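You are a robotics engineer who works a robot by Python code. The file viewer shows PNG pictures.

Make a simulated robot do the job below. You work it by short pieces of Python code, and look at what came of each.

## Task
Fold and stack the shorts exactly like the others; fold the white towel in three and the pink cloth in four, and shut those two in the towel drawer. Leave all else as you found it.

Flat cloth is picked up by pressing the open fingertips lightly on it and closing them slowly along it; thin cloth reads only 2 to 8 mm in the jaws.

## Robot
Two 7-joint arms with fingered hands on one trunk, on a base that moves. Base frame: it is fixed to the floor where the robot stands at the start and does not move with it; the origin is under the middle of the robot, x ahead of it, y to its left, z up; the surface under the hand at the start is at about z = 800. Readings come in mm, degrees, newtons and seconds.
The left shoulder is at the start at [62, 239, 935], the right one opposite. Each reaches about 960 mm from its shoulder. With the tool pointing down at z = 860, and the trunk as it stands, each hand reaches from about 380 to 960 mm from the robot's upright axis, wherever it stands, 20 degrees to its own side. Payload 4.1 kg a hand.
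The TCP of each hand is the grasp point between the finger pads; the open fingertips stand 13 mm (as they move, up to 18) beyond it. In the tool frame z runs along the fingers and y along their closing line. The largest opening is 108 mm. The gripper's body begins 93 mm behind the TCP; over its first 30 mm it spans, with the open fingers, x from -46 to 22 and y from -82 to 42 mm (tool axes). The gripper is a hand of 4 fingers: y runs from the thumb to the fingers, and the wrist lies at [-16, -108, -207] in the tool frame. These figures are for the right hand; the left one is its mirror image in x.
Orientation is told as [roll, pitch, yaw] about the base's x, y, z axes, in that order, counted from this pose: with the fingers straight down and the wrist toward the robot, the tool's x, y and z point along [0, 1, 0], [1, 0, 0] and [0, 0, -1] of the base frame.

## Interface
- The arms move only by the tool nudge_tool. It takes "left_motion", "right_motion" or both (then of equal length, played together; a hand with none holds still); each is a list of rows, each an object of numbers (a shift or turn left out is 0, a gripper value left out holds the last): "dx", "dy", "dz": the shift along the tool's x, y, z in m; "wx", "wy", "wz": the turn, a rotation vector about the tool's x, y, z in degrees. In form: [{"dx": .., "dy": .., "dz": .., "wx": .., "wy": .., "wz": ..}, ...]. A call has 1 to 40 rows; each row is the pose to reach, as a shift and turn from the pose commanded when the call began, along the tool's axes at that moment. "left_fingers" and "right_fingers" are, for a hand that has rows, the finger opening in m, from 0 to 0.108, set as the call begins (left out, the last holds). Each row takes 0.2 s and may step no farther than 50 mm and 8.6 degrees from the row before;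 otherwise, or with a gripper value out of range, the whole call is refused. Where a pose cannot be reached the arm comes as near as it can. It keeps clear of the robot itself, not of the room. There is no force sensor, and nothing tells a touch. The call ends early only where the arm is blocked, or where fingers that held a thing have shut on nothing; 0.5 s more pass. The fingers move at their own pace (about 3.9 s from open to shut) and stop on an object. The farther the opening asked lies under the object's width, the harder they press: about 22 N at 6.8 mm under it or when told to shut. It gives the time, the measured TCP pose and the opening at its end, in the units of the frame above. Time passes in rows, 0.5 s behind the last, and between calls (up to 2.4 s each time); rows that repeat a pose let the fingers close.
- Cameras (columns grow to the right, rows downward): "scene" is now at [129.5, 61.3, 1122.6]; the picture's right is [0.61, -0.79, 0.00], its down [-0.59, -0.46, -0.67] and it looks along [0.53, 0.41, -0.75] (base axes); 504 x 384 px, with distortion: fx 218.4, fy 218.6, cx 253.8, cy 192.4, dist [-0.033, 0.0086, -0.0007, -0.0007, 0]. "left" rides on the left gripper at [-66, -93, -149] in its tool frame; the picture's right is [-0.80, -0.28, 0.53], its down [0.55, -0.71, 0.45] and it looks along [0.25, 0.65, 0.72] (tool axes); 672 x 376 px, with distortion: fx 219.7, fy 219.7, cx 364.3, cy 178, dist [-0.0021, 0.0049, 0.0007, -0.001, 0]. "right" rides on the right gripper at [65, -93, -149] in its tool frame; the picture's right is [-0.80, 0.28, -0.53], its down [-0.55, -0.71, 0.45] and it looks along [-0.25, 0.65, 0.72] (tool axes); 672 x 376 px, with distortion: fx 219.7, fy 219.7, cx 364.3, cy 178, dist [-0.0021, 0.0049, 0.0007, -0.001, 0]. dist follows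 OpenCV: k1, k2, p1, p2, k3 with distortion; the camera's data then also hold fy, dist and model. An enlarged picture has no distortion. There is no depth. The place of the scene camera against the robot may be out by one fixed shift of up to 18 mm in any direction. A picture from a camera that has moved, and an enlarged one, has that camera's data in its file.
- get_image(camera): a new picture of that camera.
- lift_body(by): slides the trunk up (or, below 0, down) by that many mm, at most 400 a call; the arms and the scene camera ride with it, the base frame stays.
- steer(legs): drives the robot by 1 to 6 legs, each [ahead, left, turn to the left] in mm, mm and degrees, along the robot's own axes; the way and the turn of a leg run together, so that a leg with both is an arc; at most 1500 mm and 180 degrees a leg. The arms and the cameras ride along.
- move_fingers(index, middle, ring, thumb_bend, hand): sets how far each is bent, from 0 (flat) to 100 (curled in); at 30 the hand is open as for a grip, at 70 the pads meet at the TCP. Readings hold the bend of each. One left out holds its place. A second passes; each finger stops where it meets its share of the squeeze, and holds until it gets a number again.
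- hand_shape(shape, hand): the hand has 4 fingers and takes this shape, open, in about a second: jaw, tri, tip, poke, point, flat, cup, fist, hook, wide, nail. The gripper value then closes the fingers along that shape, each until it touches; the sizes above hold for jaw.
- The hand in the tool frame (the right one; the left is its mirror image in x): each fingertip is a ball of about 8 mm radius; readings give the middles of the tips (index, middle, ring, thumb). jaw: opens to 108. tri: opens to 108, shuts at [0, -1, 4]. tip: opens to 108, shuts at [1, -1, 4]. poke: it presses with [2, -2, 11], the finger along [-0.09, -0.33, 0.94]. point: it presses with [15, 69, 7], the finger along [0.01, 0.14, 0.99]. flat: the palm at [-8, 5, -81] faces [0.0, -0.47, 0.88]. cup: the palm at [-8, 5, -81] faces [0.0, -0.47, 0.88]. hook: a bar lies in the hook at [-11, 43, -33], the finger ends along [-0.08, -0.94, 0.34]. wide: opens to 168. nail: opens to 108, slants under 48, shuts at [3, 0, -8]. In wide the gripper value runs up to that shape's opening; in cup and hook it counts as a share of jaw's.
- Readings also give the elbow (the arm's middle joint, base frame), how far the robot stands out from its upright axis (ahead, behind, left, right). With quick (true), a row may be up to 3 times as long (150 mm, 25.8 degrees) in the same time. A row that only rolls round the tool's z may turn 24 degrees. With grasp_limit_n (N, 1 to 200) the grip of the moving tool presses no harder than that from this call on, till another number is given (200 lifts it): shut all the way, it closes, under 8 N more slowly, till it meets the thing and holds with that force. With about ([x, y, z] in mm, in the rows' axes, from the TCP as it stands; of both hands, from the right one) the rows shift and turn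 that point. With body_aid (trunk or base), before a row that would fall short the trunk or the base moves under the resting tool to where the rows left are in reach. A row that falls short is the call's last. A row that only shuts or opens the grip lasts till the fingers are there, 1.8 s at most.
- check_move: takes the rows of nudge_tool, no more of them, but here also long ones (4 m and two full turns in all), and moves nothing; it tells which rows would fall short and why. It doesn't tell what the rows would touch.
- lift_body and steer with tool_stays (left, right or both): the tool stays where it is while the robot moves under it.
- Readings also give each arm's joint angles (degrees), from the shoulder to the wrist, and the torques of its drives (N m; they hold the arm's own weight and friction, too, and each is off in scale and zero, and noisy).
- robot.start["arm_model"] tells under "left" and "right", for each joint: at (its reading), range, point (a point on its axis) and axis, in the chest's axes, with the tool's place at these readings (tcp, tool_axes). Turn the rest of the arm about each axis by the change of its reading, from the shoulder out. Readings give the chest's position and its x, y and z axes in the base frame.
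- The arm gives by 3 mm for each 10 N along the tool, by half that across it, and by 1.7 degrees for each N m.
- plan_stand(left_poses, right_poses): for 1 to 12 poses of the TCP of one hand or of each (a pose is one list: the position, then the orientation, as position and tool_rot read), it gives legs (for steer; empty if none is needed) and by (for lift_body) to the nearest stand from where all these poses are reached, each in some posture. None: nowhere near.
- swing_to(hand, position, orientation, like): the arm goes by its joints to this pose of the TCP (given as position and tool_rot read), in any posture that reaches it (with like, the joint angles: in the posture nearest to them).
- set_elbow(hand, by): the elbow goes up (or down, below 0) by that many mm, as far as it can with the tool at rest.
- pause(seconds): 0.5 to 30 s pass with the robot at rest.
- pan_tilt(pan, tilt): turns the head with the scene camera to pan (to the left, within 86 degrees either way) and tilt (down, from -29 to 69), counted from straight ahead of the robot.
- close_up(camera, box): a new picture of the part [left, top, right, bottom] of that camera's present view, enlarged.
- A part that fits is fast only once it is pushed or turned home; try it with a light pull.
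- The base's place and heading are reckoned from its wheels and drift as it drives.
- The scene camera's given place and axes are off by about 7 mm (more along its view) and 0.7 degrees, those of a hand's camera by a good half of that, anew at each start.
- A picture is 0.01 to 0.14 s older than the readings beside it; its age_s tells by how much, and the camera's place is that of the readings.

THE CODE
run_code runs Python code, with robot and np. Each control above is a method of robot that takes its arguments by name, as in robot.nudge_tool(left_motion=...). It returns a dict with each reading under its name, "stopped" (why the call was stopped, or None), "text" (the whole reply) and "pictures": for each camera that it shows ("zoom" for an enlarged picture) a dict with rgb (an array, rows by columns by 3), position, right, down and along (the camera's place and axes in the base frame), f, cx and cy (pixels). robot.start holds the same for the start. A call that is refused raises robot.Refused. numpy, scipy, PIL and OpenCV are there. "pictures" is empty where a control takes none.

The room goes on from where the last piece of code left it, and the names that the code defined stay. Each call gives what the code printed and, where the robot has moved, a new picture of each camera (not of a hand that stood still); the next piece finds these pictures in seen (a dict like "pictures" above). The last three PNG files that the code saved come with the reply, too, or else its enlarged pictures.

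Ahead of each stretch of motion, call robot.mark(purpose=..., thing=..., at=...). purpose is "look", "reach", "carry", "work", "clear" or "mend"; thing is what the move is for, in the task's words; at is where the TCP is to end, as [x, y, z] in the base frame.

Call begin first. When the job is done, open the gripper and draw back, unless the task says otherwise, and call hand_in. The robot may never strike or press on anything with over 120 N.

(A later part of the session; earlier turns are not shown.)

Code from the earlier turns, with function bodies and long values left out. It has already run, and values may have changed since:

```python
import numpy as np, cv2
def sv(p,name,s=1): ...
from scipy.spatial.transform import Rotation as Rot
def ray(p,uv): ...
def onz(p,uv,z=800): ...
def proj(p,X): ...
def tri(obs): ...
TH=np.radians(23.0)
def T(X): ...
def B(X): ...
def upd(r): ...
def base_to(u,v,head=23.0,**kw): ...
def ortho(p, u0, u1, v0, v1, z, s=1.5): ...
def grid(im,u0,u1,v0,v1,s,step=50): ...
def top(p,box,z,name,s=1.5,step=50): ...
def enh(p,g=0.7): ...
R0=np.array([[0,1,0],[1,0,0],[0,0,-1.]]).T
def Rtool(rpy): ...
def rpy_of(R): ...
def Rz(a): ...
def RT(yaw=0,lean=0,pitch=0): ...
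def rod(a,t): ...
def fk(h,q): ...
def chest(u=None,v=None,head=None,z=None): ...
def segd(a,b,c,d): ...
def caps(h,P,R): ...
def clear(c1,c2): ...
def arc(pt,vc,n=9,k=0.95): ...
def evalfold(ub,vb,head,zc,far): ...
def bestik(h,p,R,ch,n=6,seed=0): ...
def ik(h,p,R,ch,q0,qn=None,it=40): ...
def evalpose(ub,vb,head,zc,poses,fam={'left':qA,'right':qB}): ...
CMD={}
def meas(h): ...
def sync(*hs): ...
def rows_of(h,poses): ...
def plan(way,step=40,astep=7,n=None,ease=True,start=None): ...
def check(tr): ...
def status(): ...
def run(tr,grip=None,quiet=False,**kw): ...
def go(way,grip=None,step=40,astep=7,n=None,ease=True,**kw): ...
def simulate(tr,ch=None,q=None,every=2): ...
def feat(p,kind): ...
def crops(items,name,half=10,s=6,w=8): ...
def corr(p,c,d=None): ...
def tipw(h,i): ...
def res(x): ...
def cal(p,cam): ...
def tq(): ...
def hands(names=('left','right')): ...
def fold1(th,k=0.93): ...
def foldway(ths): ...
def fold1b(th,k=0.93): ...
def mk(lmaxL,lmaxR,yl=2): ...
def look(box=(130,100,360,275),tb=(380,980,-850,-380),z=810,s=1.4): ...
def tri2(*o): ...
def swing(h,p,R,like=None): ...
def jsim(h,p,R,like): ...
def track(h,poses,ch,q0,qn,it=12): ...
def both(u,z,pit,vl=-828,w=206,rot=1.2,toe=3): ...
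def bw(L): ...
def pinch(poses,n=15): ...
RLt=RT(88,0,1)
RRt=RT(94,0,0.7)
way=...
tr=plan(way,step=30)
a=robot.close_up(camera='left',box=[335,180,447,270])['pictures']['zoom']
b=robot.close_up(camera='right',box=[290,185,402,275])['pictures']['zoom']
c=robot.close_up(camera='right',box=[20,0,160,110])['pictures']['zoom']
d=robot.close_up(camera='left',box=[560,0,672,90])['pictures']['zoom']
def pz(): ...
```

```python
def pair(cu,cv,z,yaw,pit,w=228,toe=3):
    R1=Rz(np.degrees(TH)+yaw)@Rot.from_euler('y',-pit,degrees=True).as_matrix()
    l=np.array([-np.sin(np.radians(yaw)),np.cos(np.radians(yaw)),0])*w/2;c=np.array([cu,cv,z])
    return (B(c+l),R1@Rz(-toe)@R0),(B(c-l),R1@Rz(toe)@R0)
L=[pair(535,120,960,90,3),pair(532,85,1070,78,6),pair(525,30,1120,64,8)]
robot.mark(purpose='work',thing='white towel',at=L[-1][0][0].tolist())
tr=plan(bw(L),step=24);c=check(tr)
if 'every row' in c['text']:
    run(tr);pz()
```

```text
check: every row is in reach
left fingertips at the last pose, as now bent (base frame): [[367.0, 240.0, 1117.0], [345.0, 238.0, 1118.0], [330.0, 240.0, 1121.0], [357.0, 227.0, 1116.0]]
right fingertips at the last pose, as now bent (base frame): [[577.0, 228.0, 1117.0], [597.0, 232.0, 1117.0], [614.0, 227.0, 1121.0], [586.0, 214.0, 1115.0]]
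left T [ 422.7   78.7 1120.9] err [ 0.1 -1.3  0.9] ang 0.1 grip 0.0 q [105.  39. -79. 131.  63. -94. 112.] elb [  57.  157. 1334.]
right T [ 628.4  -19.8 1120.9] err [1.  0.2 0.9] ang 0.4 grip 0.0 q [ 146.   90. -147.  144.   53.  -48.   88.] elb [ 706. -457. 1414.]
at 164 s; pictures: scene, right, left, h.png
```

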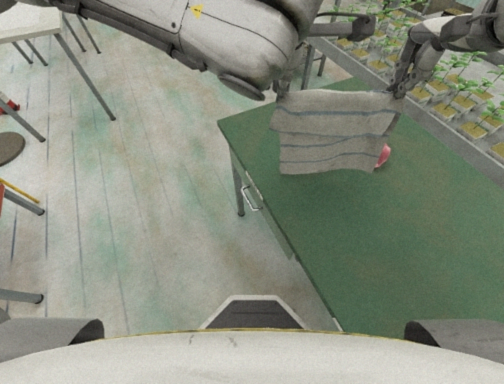

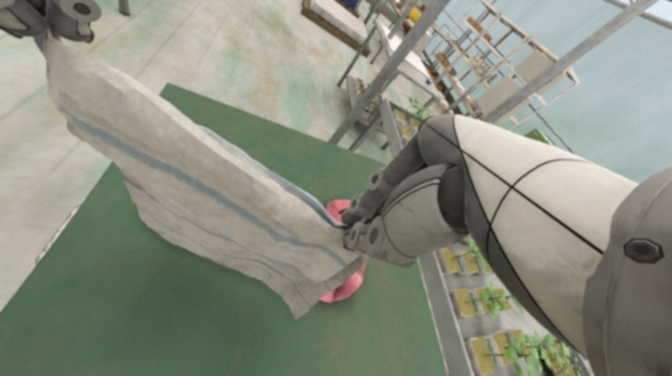

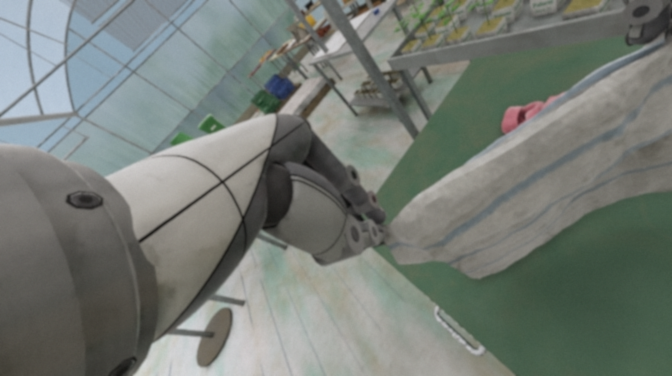

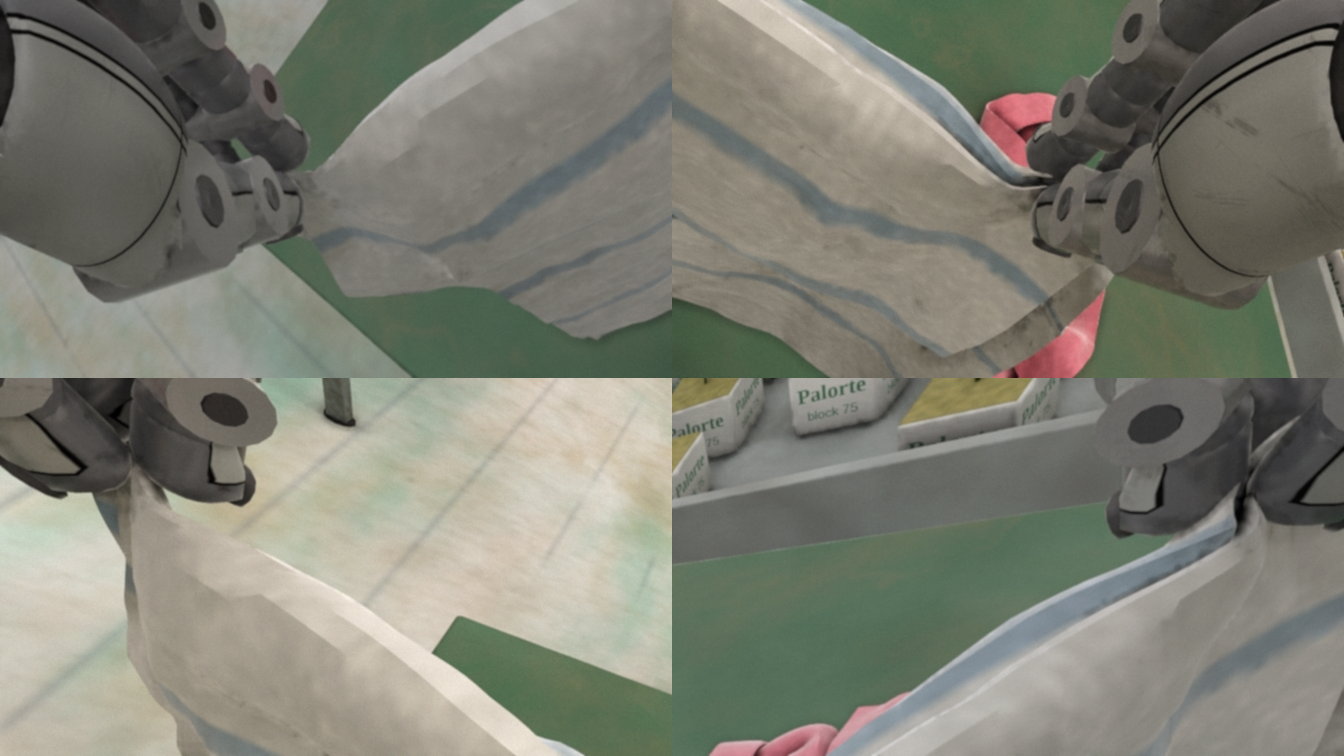

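```python
robot.mark(purpose='work',thing='white towel',at=B([434,-106,828]).tolist())
base_to(-40,-150,23.5);sync();status()
L=[pair(640,-235,1128,0,12),pair(765,-220,1108,0,16),pair(690,-220,1025,0,24),pair(605,-220,945,0,34),pair(505,-220,858,0,46),pair(465,-220,834,0,50),pair(434,-220,828,0,50)]
tr=plan(bw(L),step=27);c=check(tr);print(len(tr['left']))
if 'every row' in c['text']:
    run(tr);hands();p=look((170,110,370,262),(360,780,-420,0),804,2)
```

```text
base [ -40.2 -147.2] 25.2
left T [ 492.3 -175.  1120.7] err [0. 0. 0.] ang 0.0 grip 0.0 q [105.  39. -79. 131.  63. -94. 112.] elb [ 389.  184. 1334.]
right T [ 503.3 -402.9 1121. ] err [0. 0. 0.] ang 0.0 grip 0.0 q [ 146.   90. -147.  144.   53.  -48.   88.] elb [ 156. -680. 1414.]
check: every row is in reach
left fingertips at the last pose, as now bent (base frame): [[449.0, 65.0, 826.0], [441.0, 82.0, 826.0], [432.0, 98.0, 829.0], [437.0, 71.0, 817.0]]
right fingertips at the last pose, as now bent (base frame): [[530.0, -128.0, 826.0], [540.0, -145.0, 830.0], [542.0, -163.0, 830.0], [525.0, -141.0, 816.0]]
29
left T [ 434.9 -106.3  827.8] err [ 0.9 -0.3 -0.2] ang 0.1 grip 0.0 q [  44.   29. -106.  116.  -49. -106.  105.] elb [287. 236. 932.]
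right T [ 433.9 -334.3  828.3] err [-0.1 -0.3  0.3] ang 0.1 grip 0.0 q [  42.   57. -112.  125.  -58. -100.  119.] elb [ 262. -653. 1017.]
at 175 s; pictures: scene, right, left, h.png, a.png, b.png
```

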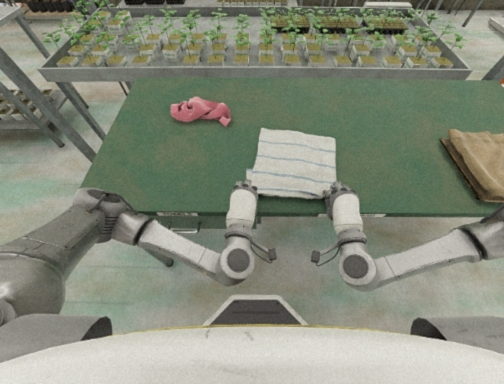

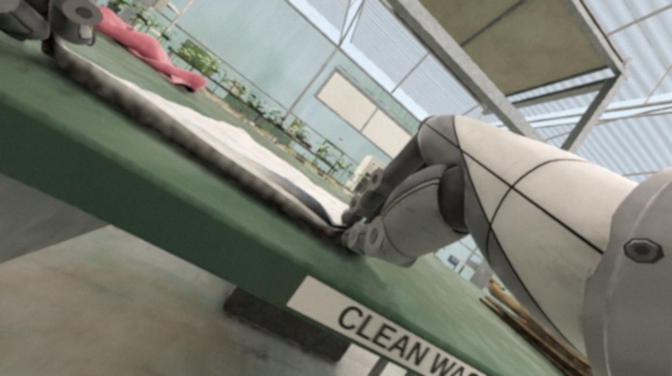

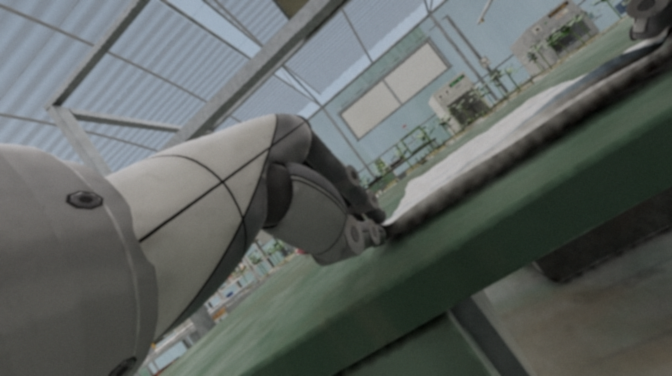

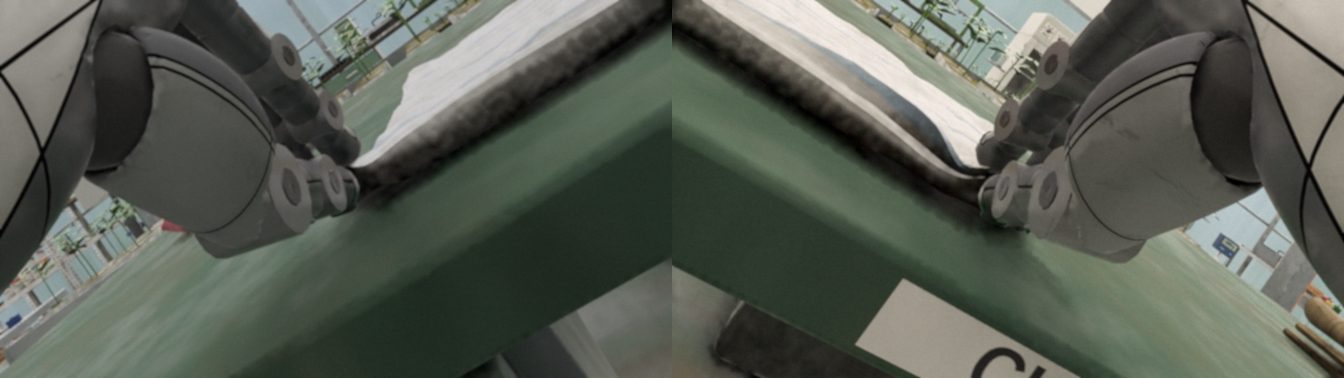

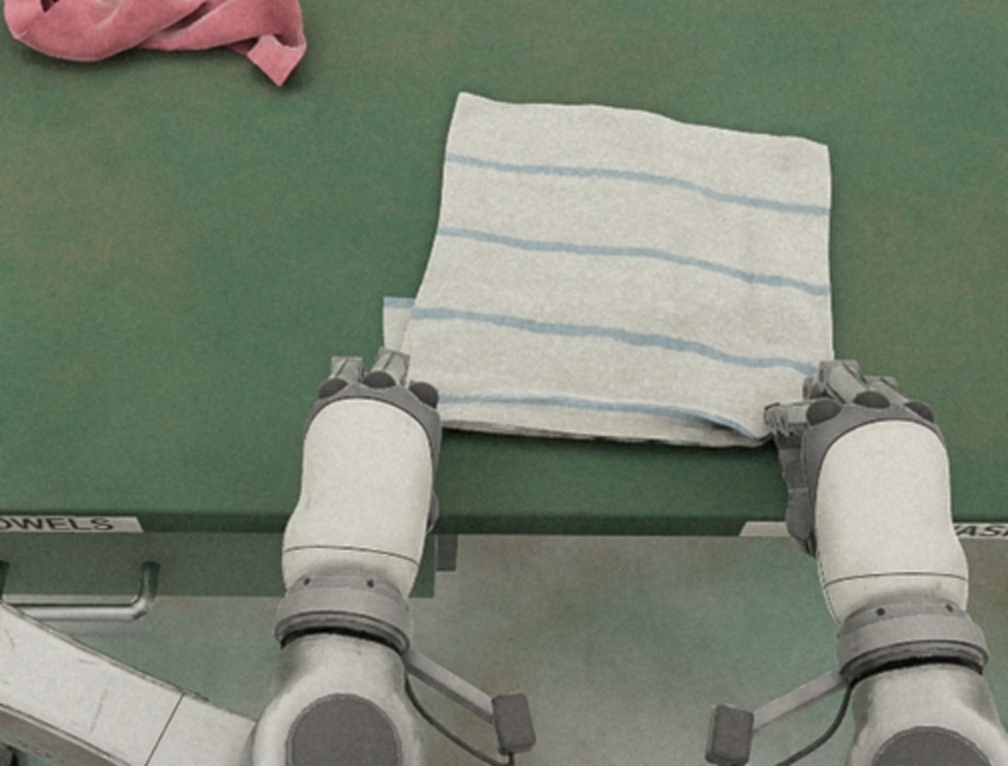

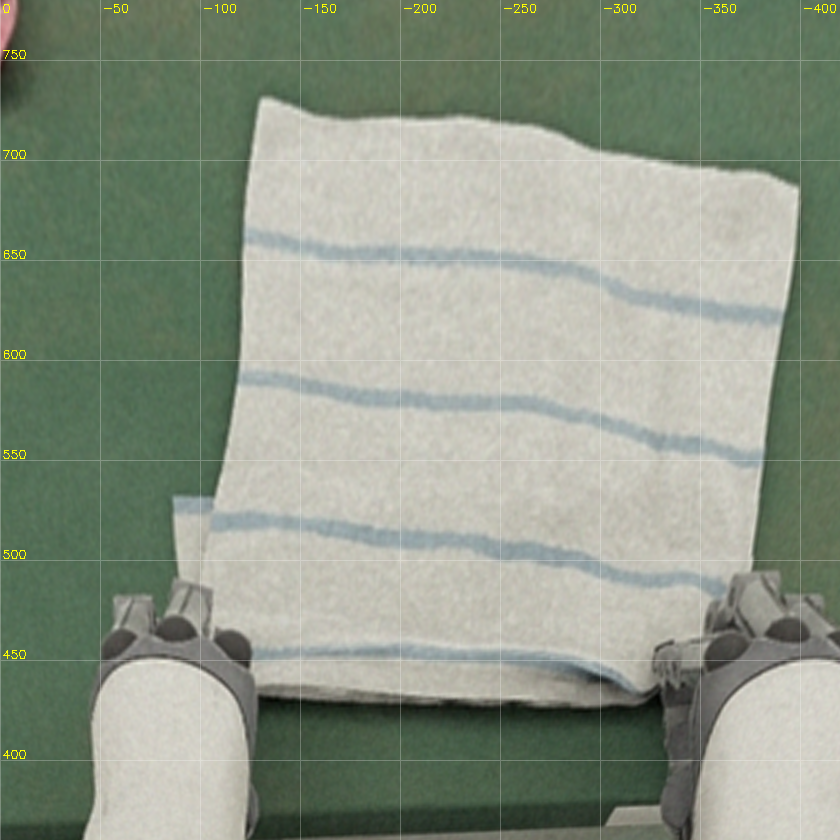

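```python
robot.mark(purpose='clear',thing='white towel',at=B([410,-106,850]).tolist())
RL=CMD['left'][1];RR=CMD['right'][1]
run(plan({'left':[(B([432,-106,836]),RL)],'right':[(B([431,-334,836]),RR)]},n=4,ease=False),{'left':38,'right':38},quiet=True)
robot.mark(purpose='reach',thing='white towel',at=B([585,-142,900]).tolist())
way={'left':[(B([405,-100,848]),RL),(B([440,-100,900]),RT(-4,0,34)),(B([560,-110,915]),RT(-10,0,3))],'right':[(B([404,-340,848]),RR),(B([435,-350,900]),RT(0,0,34)),(B([530,-385,915]),RT(-4,0,3))]}
tr=plan(way);c=check(tr)
if 'every row' in c['text']:
    run(tr);p=look((190,115,360,245),(360,780,-440,-20),804,2)
```

```text
check: right hand would fall short: row 4, 5, 6, 7, 8 (row 4: joint 4 at its end (1 is at the shoulder); short by 7.0 mm and 2.0 degrees; another posture of the arm reaches the last pose; with body_aid the robot looks for a place from which the rows are in reach)
left fingertips at the last pose, as now bent (base frame): [[588.0, 115.0, 911.0], [584.0, 133.0, 912.0], [579.0, 151.0, 916.0], [533.0, 114.0, 910.0]]
right fingertips at the last pose, as now bent (base frame): [[661.0, -130.0, 913.0], [667.0, -148.0, 913.0], [674.0, -165.0, 917.0], [613.0, -158.0, 911.0]]
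at 176 s; pictures: scene, right, left
```

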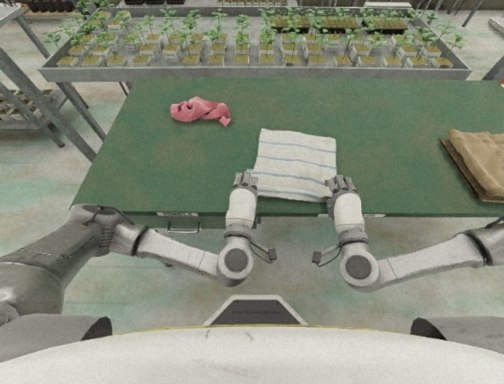

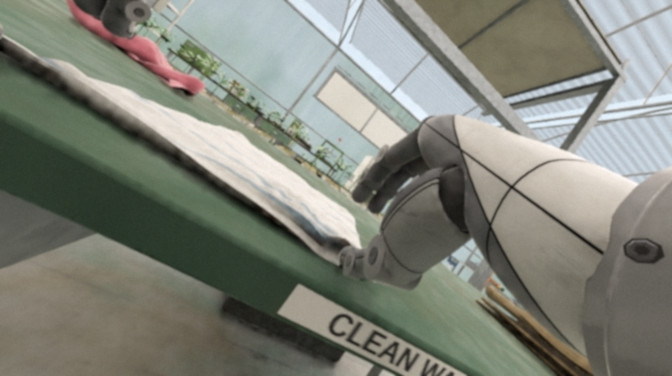

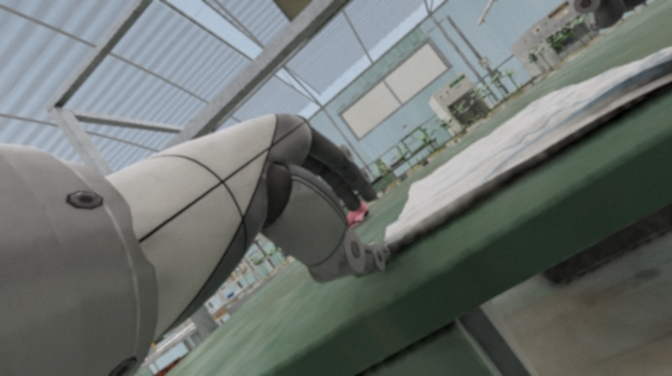

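```python
way={'left':[(B([422,-102,852]),RL),(B([500,-100,890]),RT(-4,0,38)),(B([560,-100,915]),RT(-10,0,3))],'right':[(B([422,-338,852]),RR),(B([500,-360,890]),RT(0,0,38)),(B([535,-400,915]),RT(-4,0,3))]}
tr=plan(way,step=30);c=check(tr)
if 'every row' in c['text']:
    run(tr);p=look((190,115,360,245),(360,780,-440,-20),804,2)
```

```text
check: every row is in reach
left fingertips at the last pose, as now bent (base frame): [[584.0, 124.0, 911.0], [580.0, 142.0, 912.0], [575.0, 160.0, 916.0], [529.0, 123.0, 910.0]]
right fingertips at the last pose, as now bent (base frame): [[671.0, -142.0, 913.0], [678.0, -160.0, 913.0], [684.0, -177.0, 917.0], [623.0, -170.0, 911.0]]
left T [ 561.1 -100.3  914.8] err [ 1.1 -0.3 -0.2] ang 0.1 grip 36.5 q [ 56.  34. -62. 121.  28. -91.  72.] elb [ 346.  250. 1023.]
right T [ 534.7 -400.7  915.4] err [-0.3 -0.7  0.4] ang 0.2 grip 38.9 q [ 71.  80. -95. 136.  28. -66. 100.] elb [ 263. -697. 1224.]
at 179 s; pictures: scene, right, left, a.png, b.png
```

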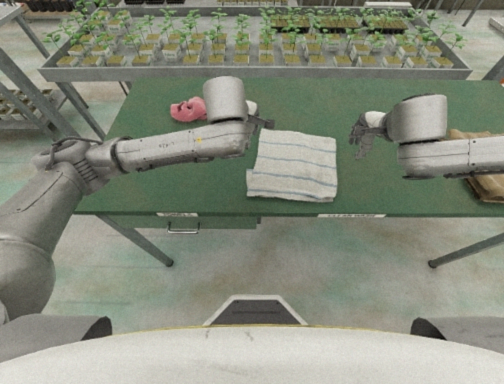

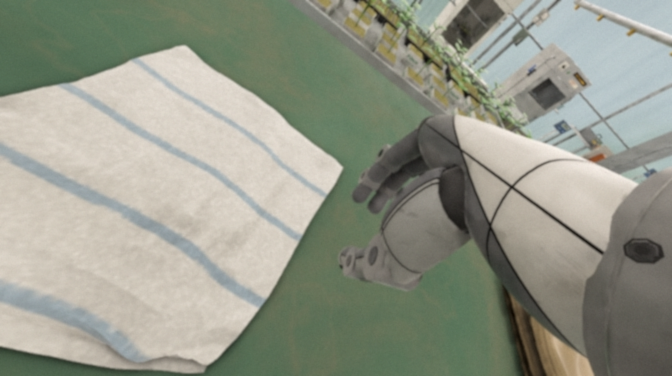

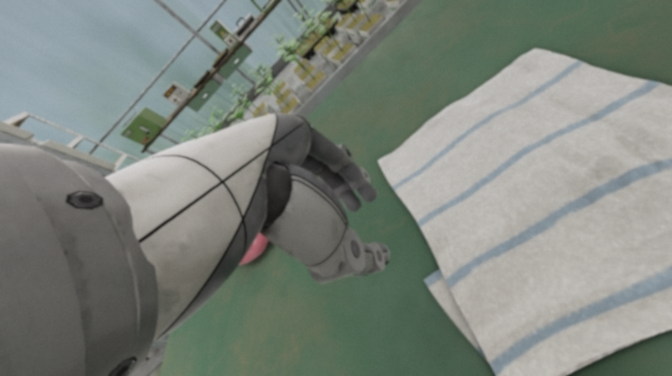

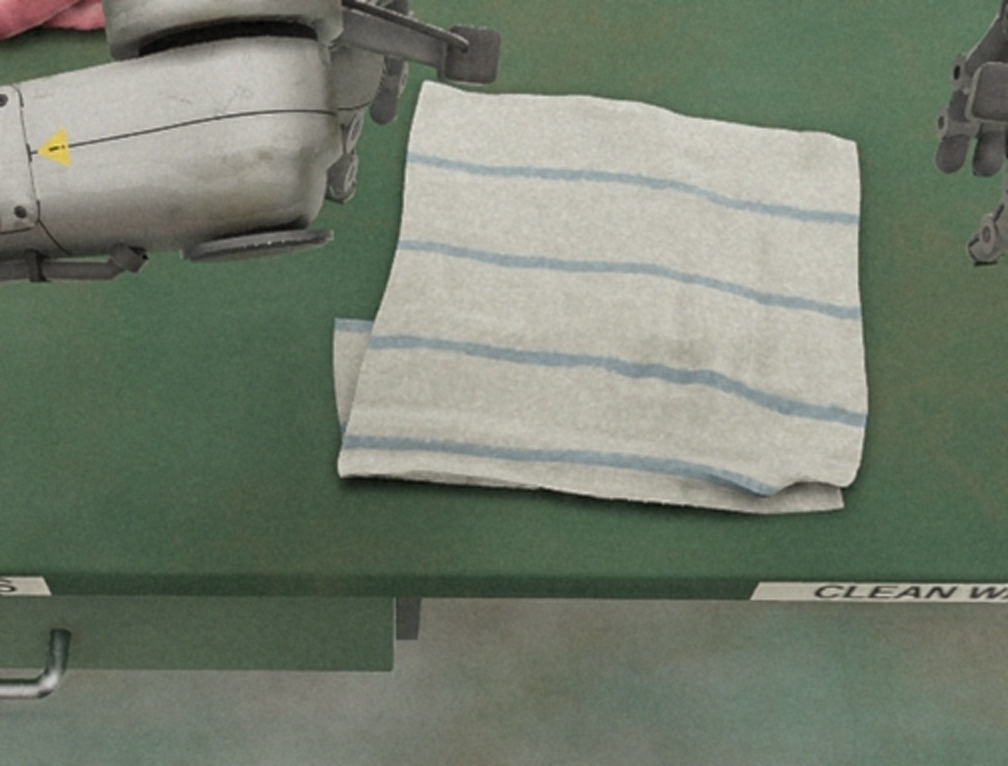

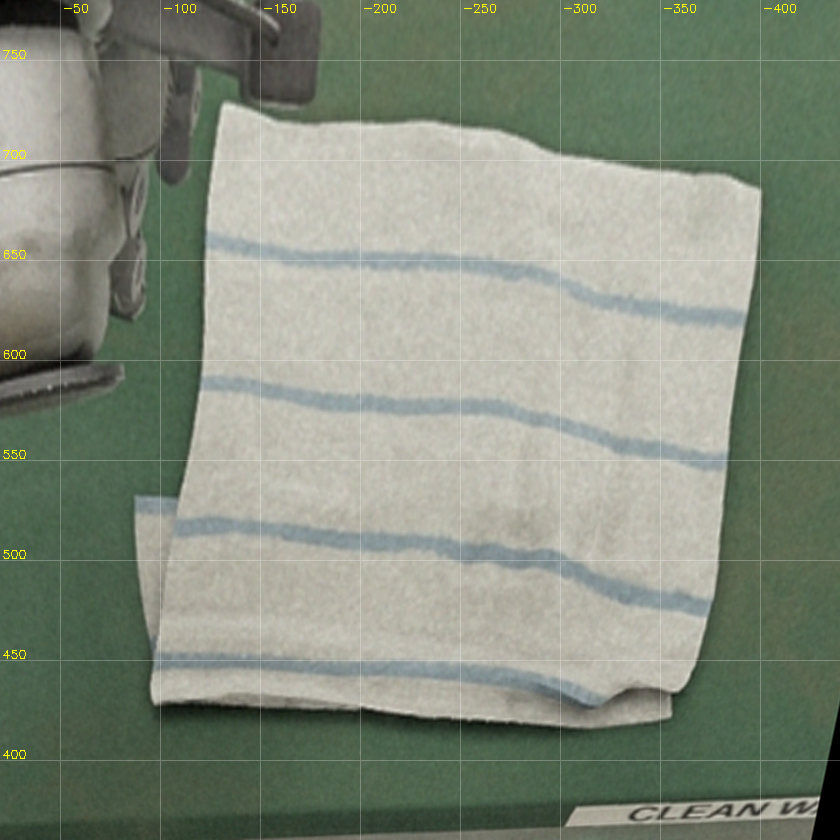

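```python
RLt=RT(-9,0,1);RRt=RT(-7,0,0.7)
way={'left':[(B([585,-140,860]),RLt),(B([587,-143,835]),RLt),(B([587,-143,811]),RLt)],'right':[(B([554,-365,860]),RRt),(B([555,-360,835]),RRt),(B([555,-360,811.5]),RRt)]}
tr=plan(way,step=30);c=check(tr)
robot.mark(purpose='reach',thing='white towel',at=B([587,-143,811]).tolist())
if 'every row' in c['text']:
    run(tr);tq()
    robot.mark(purpose='work',thing='white towel',at=B([587,-143,811]).tolist())
    pinch(dict(CMD),10);tq();pz()
```

```text
check: every row is in reach
left fingertips at the last pose, as now bent (base frame): [[625.0, 95.0, 806.0], [621.0, 113.0, 807.0], [617.0, 131.0, 811.0], [571.0, 93.0, 807.0]]
right fingertips at the last pose, as now bent (base frame): [[675.0, -98.0, 808.0], [680.0, -117.0, 808.0], [686.0, -134.0, 812.0], [625.0, -124.0, 809.0]]
left T [ 587.8 -143.1  814.3] err [ 0.8 -0.1  3.3] ang 0.2 grip 37.1 q [ 53.  26. -69. 104.  22. -81.  73.] elb [343. 201. 983.]
right T [ 553.9 -360.8  813.9] err [-1.1 -0.8  2.4] ang 0.1 grip 39.1 q [ 65.  65. -98. 124.  22. -67. 107.] elb [ 319. -653. 1152.]
left [19.32, 2.99, 7.06, 2.54, -0.51, 0.41, -0.14] [56.0, 56.0, 56.0, 56.0] [[-9.1, 25.9, 5.2], [8.8, 26.8, 3.9], [27.6, 27.1, -0.3], [2.3, -26.9, 3.0]]
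right [19.02, 8.32, 8.21, 1.8, -1.07, -0.21, -0.2] [56.0, 56.0, 56.0, 55.0] [[9.2, 27.2, 4.0], [-10.0, 26.4, 3.5], [-28.0, 27.9, 0.3], [-2.5, -26.9, 2.6]]
left T [ 588.  -144.   813.6] err [ 1.  -1.   2.6] ang 0.3 grip 0.0 q [ 53.  26. -69. 104.  21. -80.  73.] elb [343. 201. 982.]
right T [ 554.4 -360.6  814.7] err [-0.6 -0.6  3.2] ang 0.2 grip 0.0 q [ 65.  65. -98. 124.  22. -67. 107.] elb [ 319. -653. 1152.]
left [19.55, 4.39, 7.47, 2.59, -0.74, -0.06, -0.2] [70.0, 72.0, 72.0, 71.0] [[-8.7, 3.4, 5.3], [10.7, 1.7, 3.3], [27.8, 1.1, 0.0], [-2.1, -6.2, 2.5]]
right [18.01, 8.36, 7.45, 1.41, -0.86, -0.33, -0.21] [71.0, 72.0, 71.0, 69.0] [[8.9, 1.2, 3.9], [-12.0, -0.3, 4.0], [-28.1, 0.1, 1.0], [0.1, -12.1, 3.8]]
at 185 s; pictures: scene, right, left, h.png
```

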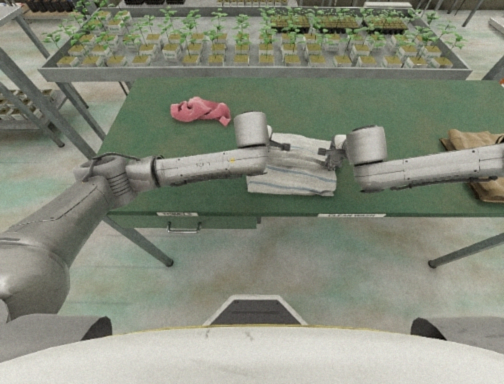

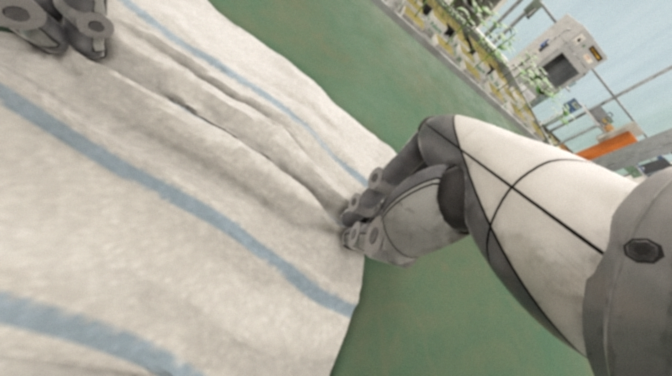

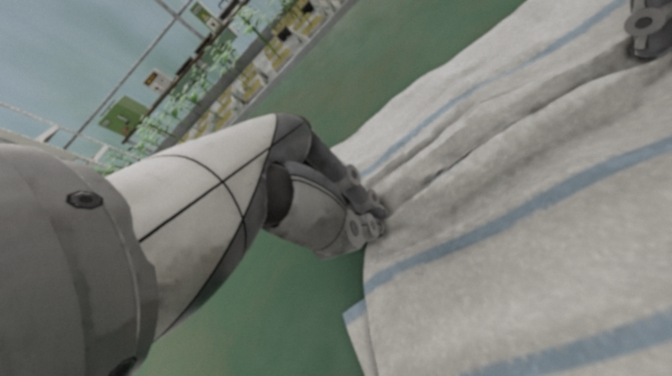

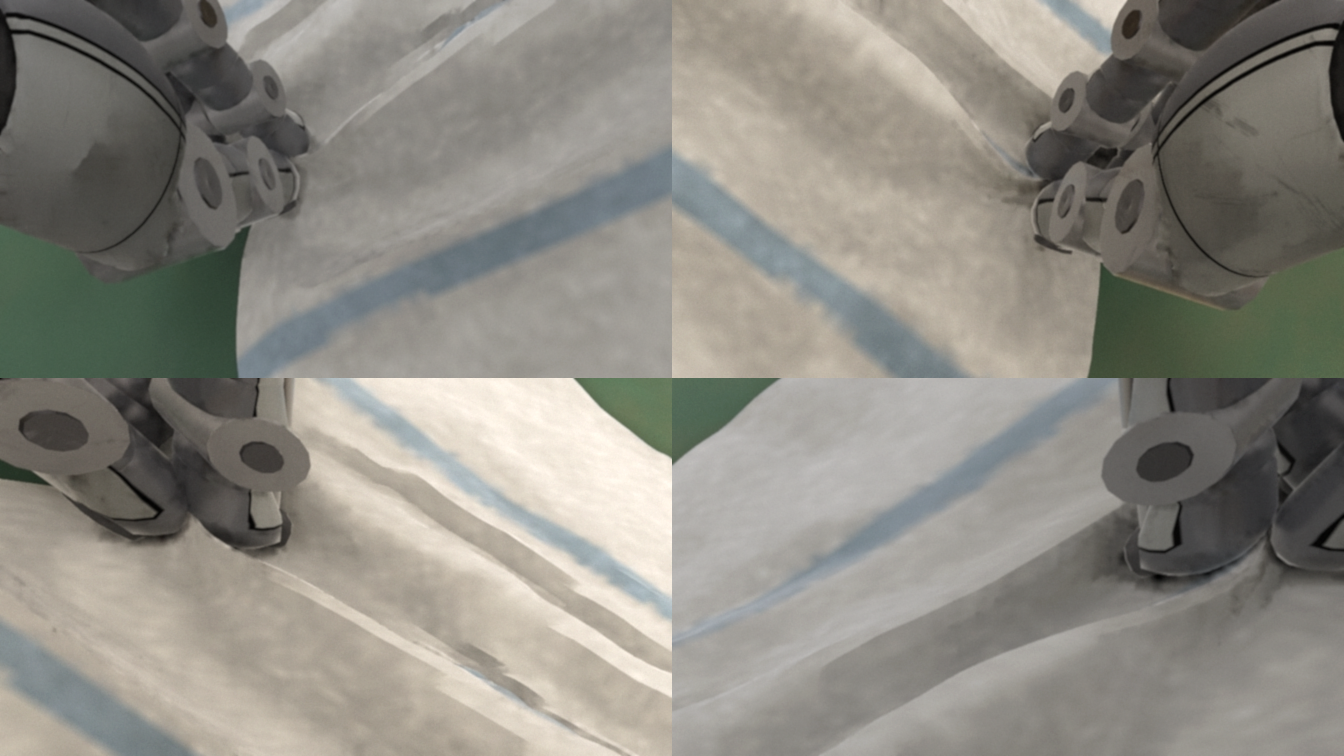

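```python
robot.mark(purpose='work',thing='white towel',at=B([580,-142,843]).tolist())
go({'left':[(B([580,-142,843]),RLt)],'right':[(B([549,-359,843]),RRt)]},step=10);tq();pz()
```

```text
left T [ 580.9 -142.3  843.1] err [ 0.9 -0.3  0.1] ang 0.1 grip 0.0 q [ 54.  27. -67. 108.  23. -85.  73.] elb [348. 205. 992.]
right T [ 548.5 -359.4  843.3] err [-0.5 -0.4  0.3] ang 0.1 grip 0.0 q [ 67.  67. -96. 128.  26. -70. 106.] elb [ 316. -659. 1169.]
left [22.16, 3.78, 9.46, 3.95, -1.41, 0.39, -0.1] [70.0, 72.0, 72.0, 72.0] [[-8.7, 3.4, 5.3], [10.7, 1.7, 3.3], [27.8, 1.1, 0.0], [-1.3, -5.2, 2.7]]
right [20.09, 8.59, 9.85, 2.0, -1.69, -0.34, -0.15] [70.0, 72.0, 72.0, 69.0] [[8.9, 1.2, 3.9], [-12.5, -2.3, 4.7], [-28.1, 0.1, 1.0], [1.0, -10.6, 3.5]]
at 187 s; pictures: scene, right, left, h.png
```

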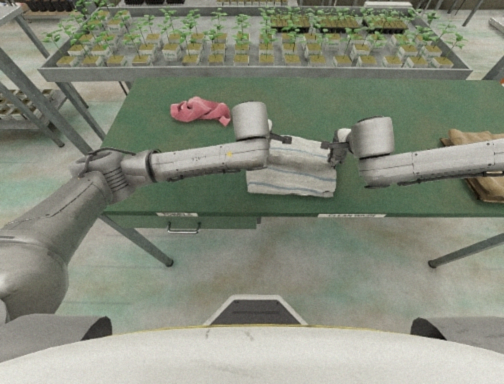

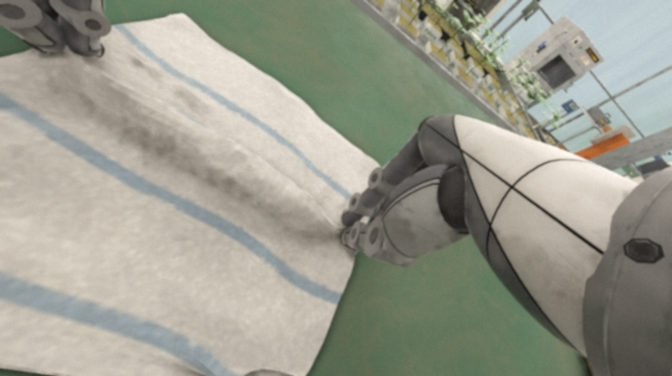

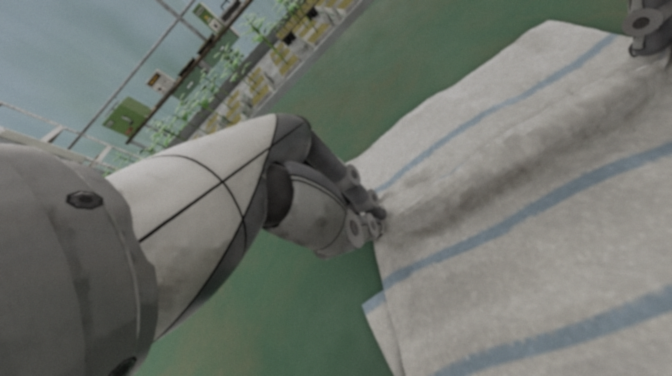

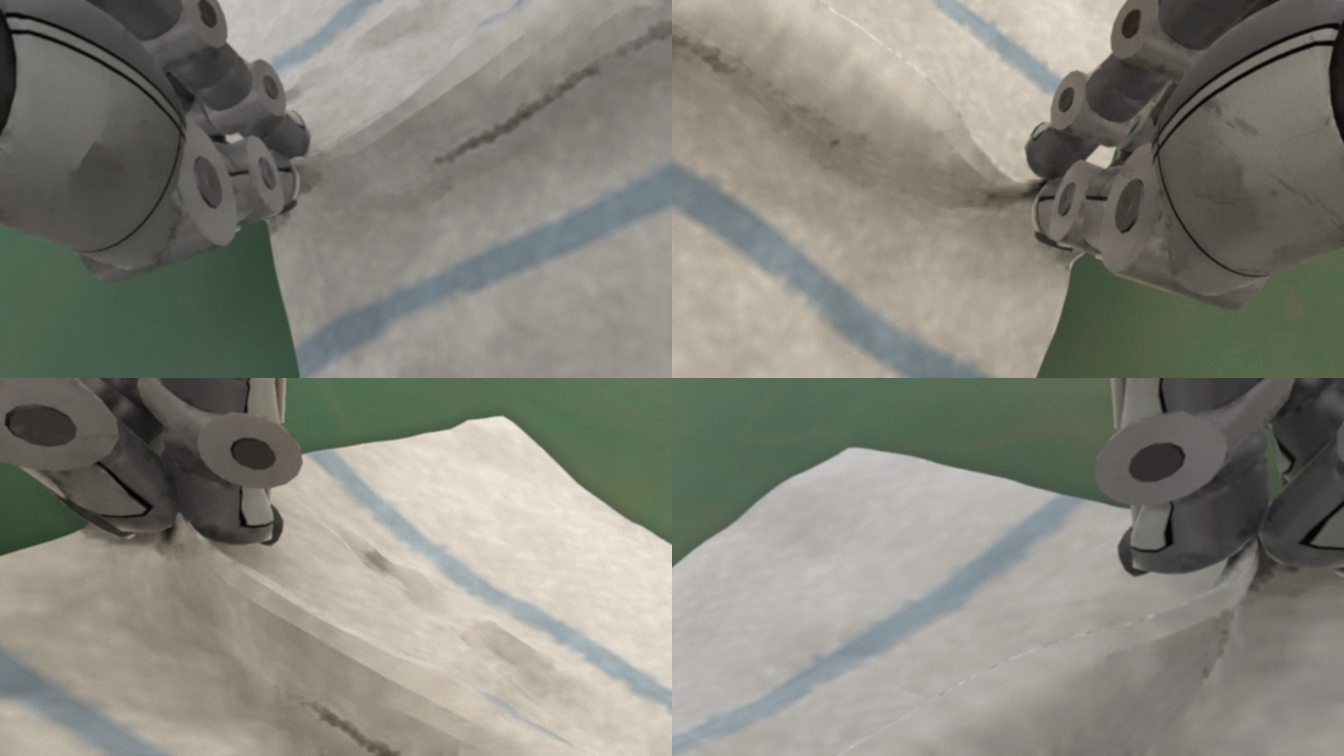

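```python
print('flap end L',T(onz(cal(seen['left'],'left'),[363,303],802)))
def two(ul,vl,ur,vr,z,pit,zr=None,toe=2):
    yaw=np.degrees(np.arctan2(ur-ul,vl-vr));R1=Rz(np.degrees(TH)+yaw)@Rot.from_euler('y',-pit,degrees=True).as_matrix()
    return (B([ul,vl,z]),R1@Rz(-toe)@R0),(B([ur,vr,z if zr is None else zr]),R1@Rz(toe)@R0)
L=[two(545,-135,525,-354,895,-5),two(490,-124,482,-344,945,-13),two(440,-117,443,-337,966,-20)]
robot.mark(purpose='work',thing='white towel',at=L[-1][0][0].tolist())
tr=plan(bw(L),step=20);c=check(tr)
if 'every row' in c['text']:
    run(tr);pz();p=look((190,115,360,245),(340,700,-440,-20),803,2)
```

```text
flap end L [[544.  -88.1 802. ]]
check: every row is in reach
left fingertips at the last pose, as now bent (base frame): [[457.0, 57.0, 960.0], [448.0, 74.0, 962.0], [442.0, 91.0, 965.0], [446.0, 60.0, 965.0]]
right fingertips at the last pose, as now bent (base frame): [[535.0, -129.0, 962.0], [541.0, -149.0, 963.0], [551.0, -162.0, 965.0], [529.0, -142.0, 966.0]]
left T [ 441.3 -116.8  965.4] err [ 1.3  0.2 -0.6] ang 0.2 grip 0.0 q [ 74.  39. -66. 132.  68. -99. 100.] elb [ 389.  243. 1144.]
right T [ 443.2 -336.6  966.7] err [0.2 0.4 0.7] ang 0.1 grip 0.0 q [ 87.  77. -90. 143.  71. -71.  89.] elb [ 289. -669. 1280.]
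at 191 s; pictures: scene, right, left, h.png, a.png, b.png
```

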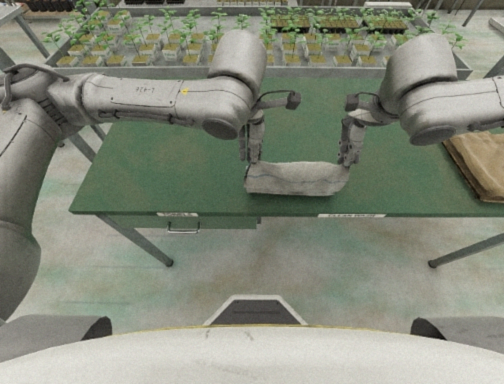

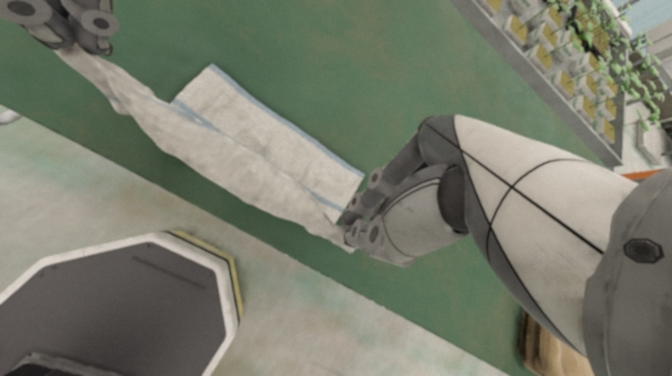

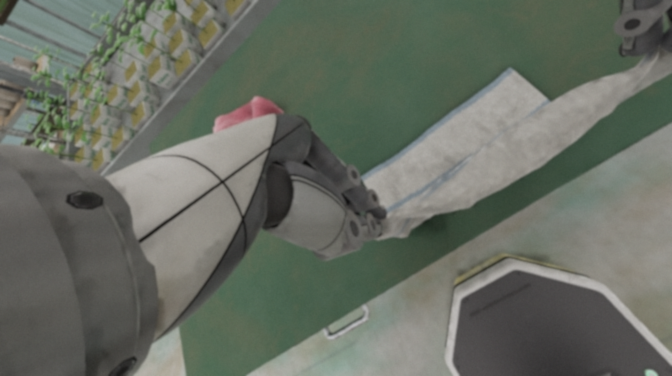

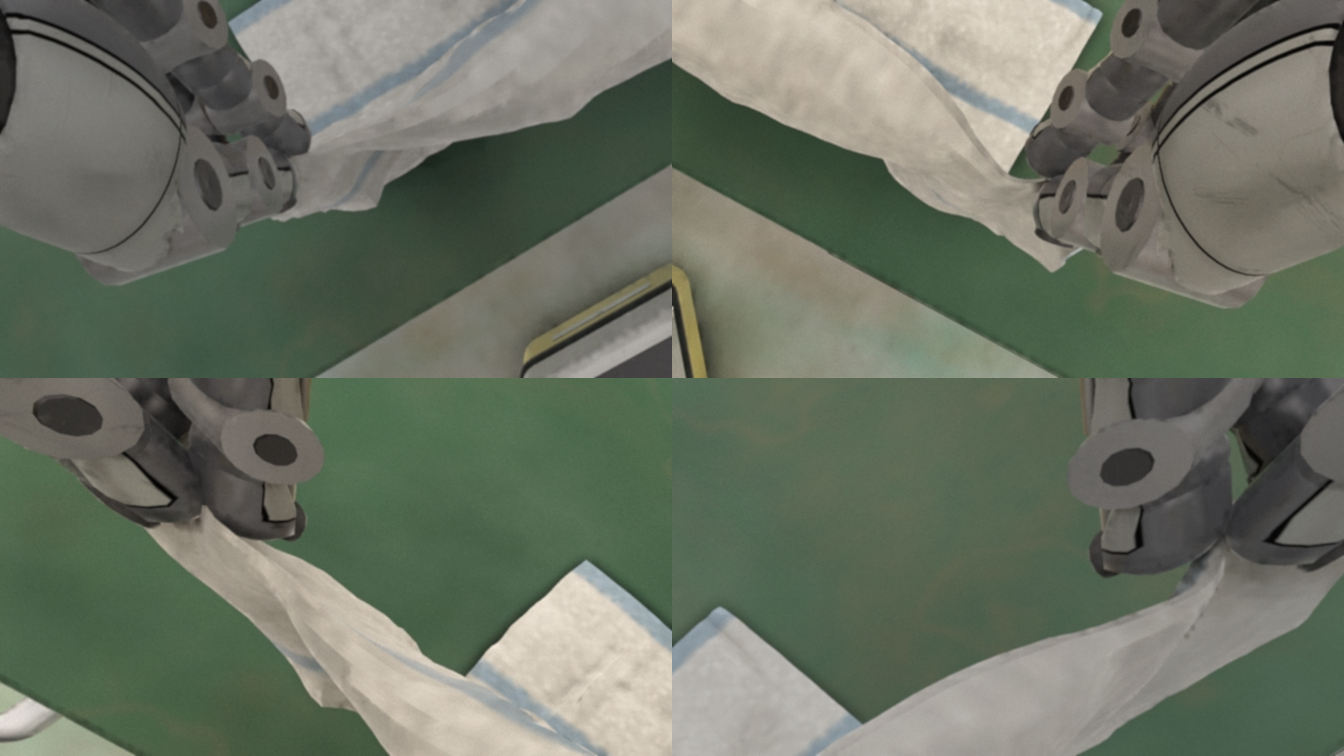

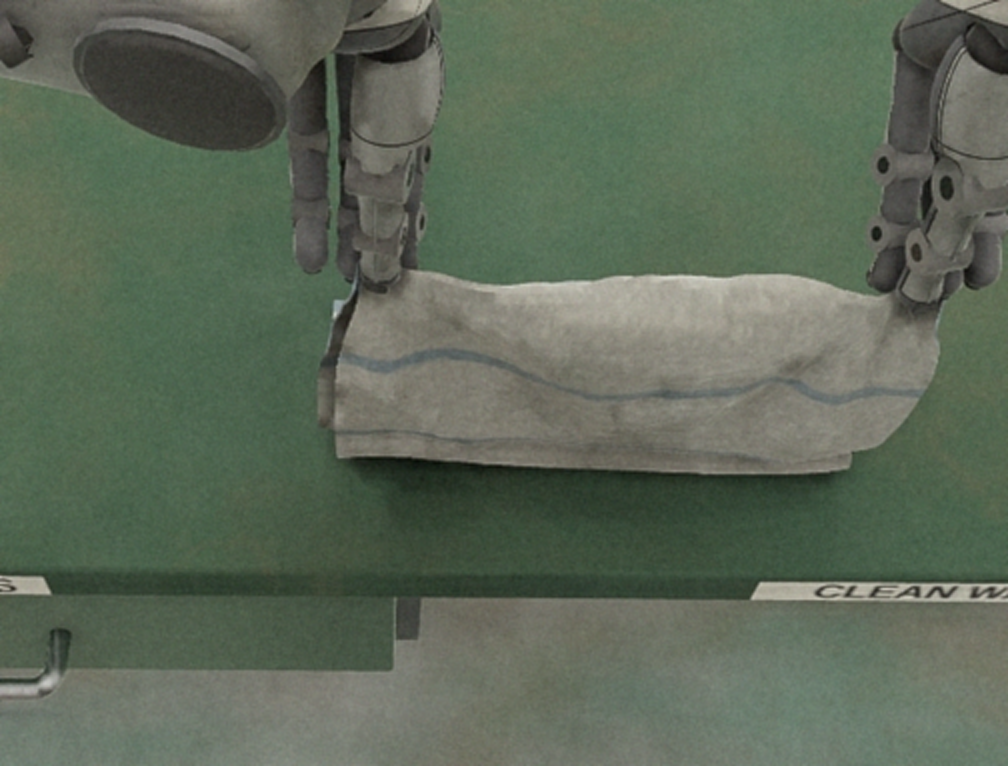

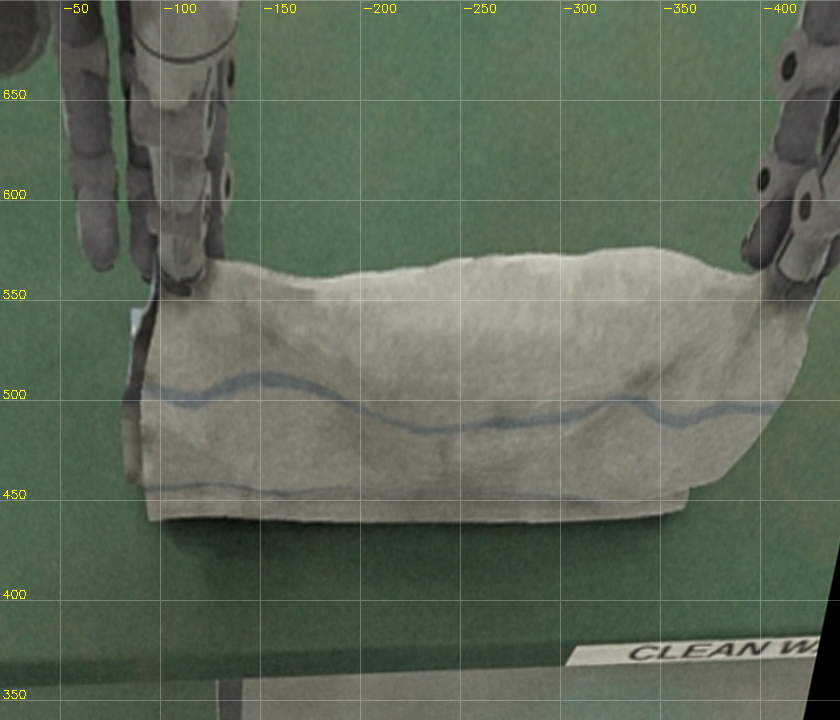

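```python
print(T(onz(cal(seen['right'],'right'),[[212,64],[364,175]],802)),T(onz(cal(seen['left'],'left'),[[510,68]],802)))
L=[two(420,-115,430,-335,960,-22),two(402,-114,414,-334,944,-24)]
tr=plan(bw(L),step=12);c=check(tr)
if 'every row' in c['text']:
    run(tr);pz();p=look((190,115,360,245),(340,700,-440,-20),803,2)
```

```text
[[ 544.6  -84.5  802. ]
 [ 549.  -356.4  802. ]] [[ 549.6 -359.9  802. ]]
check: every row is in reach
left fingertips at the last pose, as now bent (base frame): [[421.0, 44.0, 938.0], [411.0, 61.0, 939.0], [405.0, 78.0, 943.0], [411.0, 48.0, 944.0]]
right fingertips at the last pose, as now bent (base frame): [[508.0, -137.0, 939.0], [514.0, -158.0, 942.0], [524.0, -171.0, 943.0], [501.0, -150.0, 945.0]]
left T [ 402.7 -113.8  943.4] err [ 0.7  0.2 -0.6] ang 0.4 grip 0.0 q [ 74.  40. -70. 136.  71. -97. 107.] elb [ 388.  248. 1145.]
right T [ 413.6 -334.1  944.7] err [-0.4 -0.1  0.7] ang 0.2 grip 0.0 q [ 120.   68. -136.  144.   66.  -44.   97.] elb [ 297. -600. 1399.]
at 193 s; pictures: scene, right, left, h.png, a.png, b.png
```

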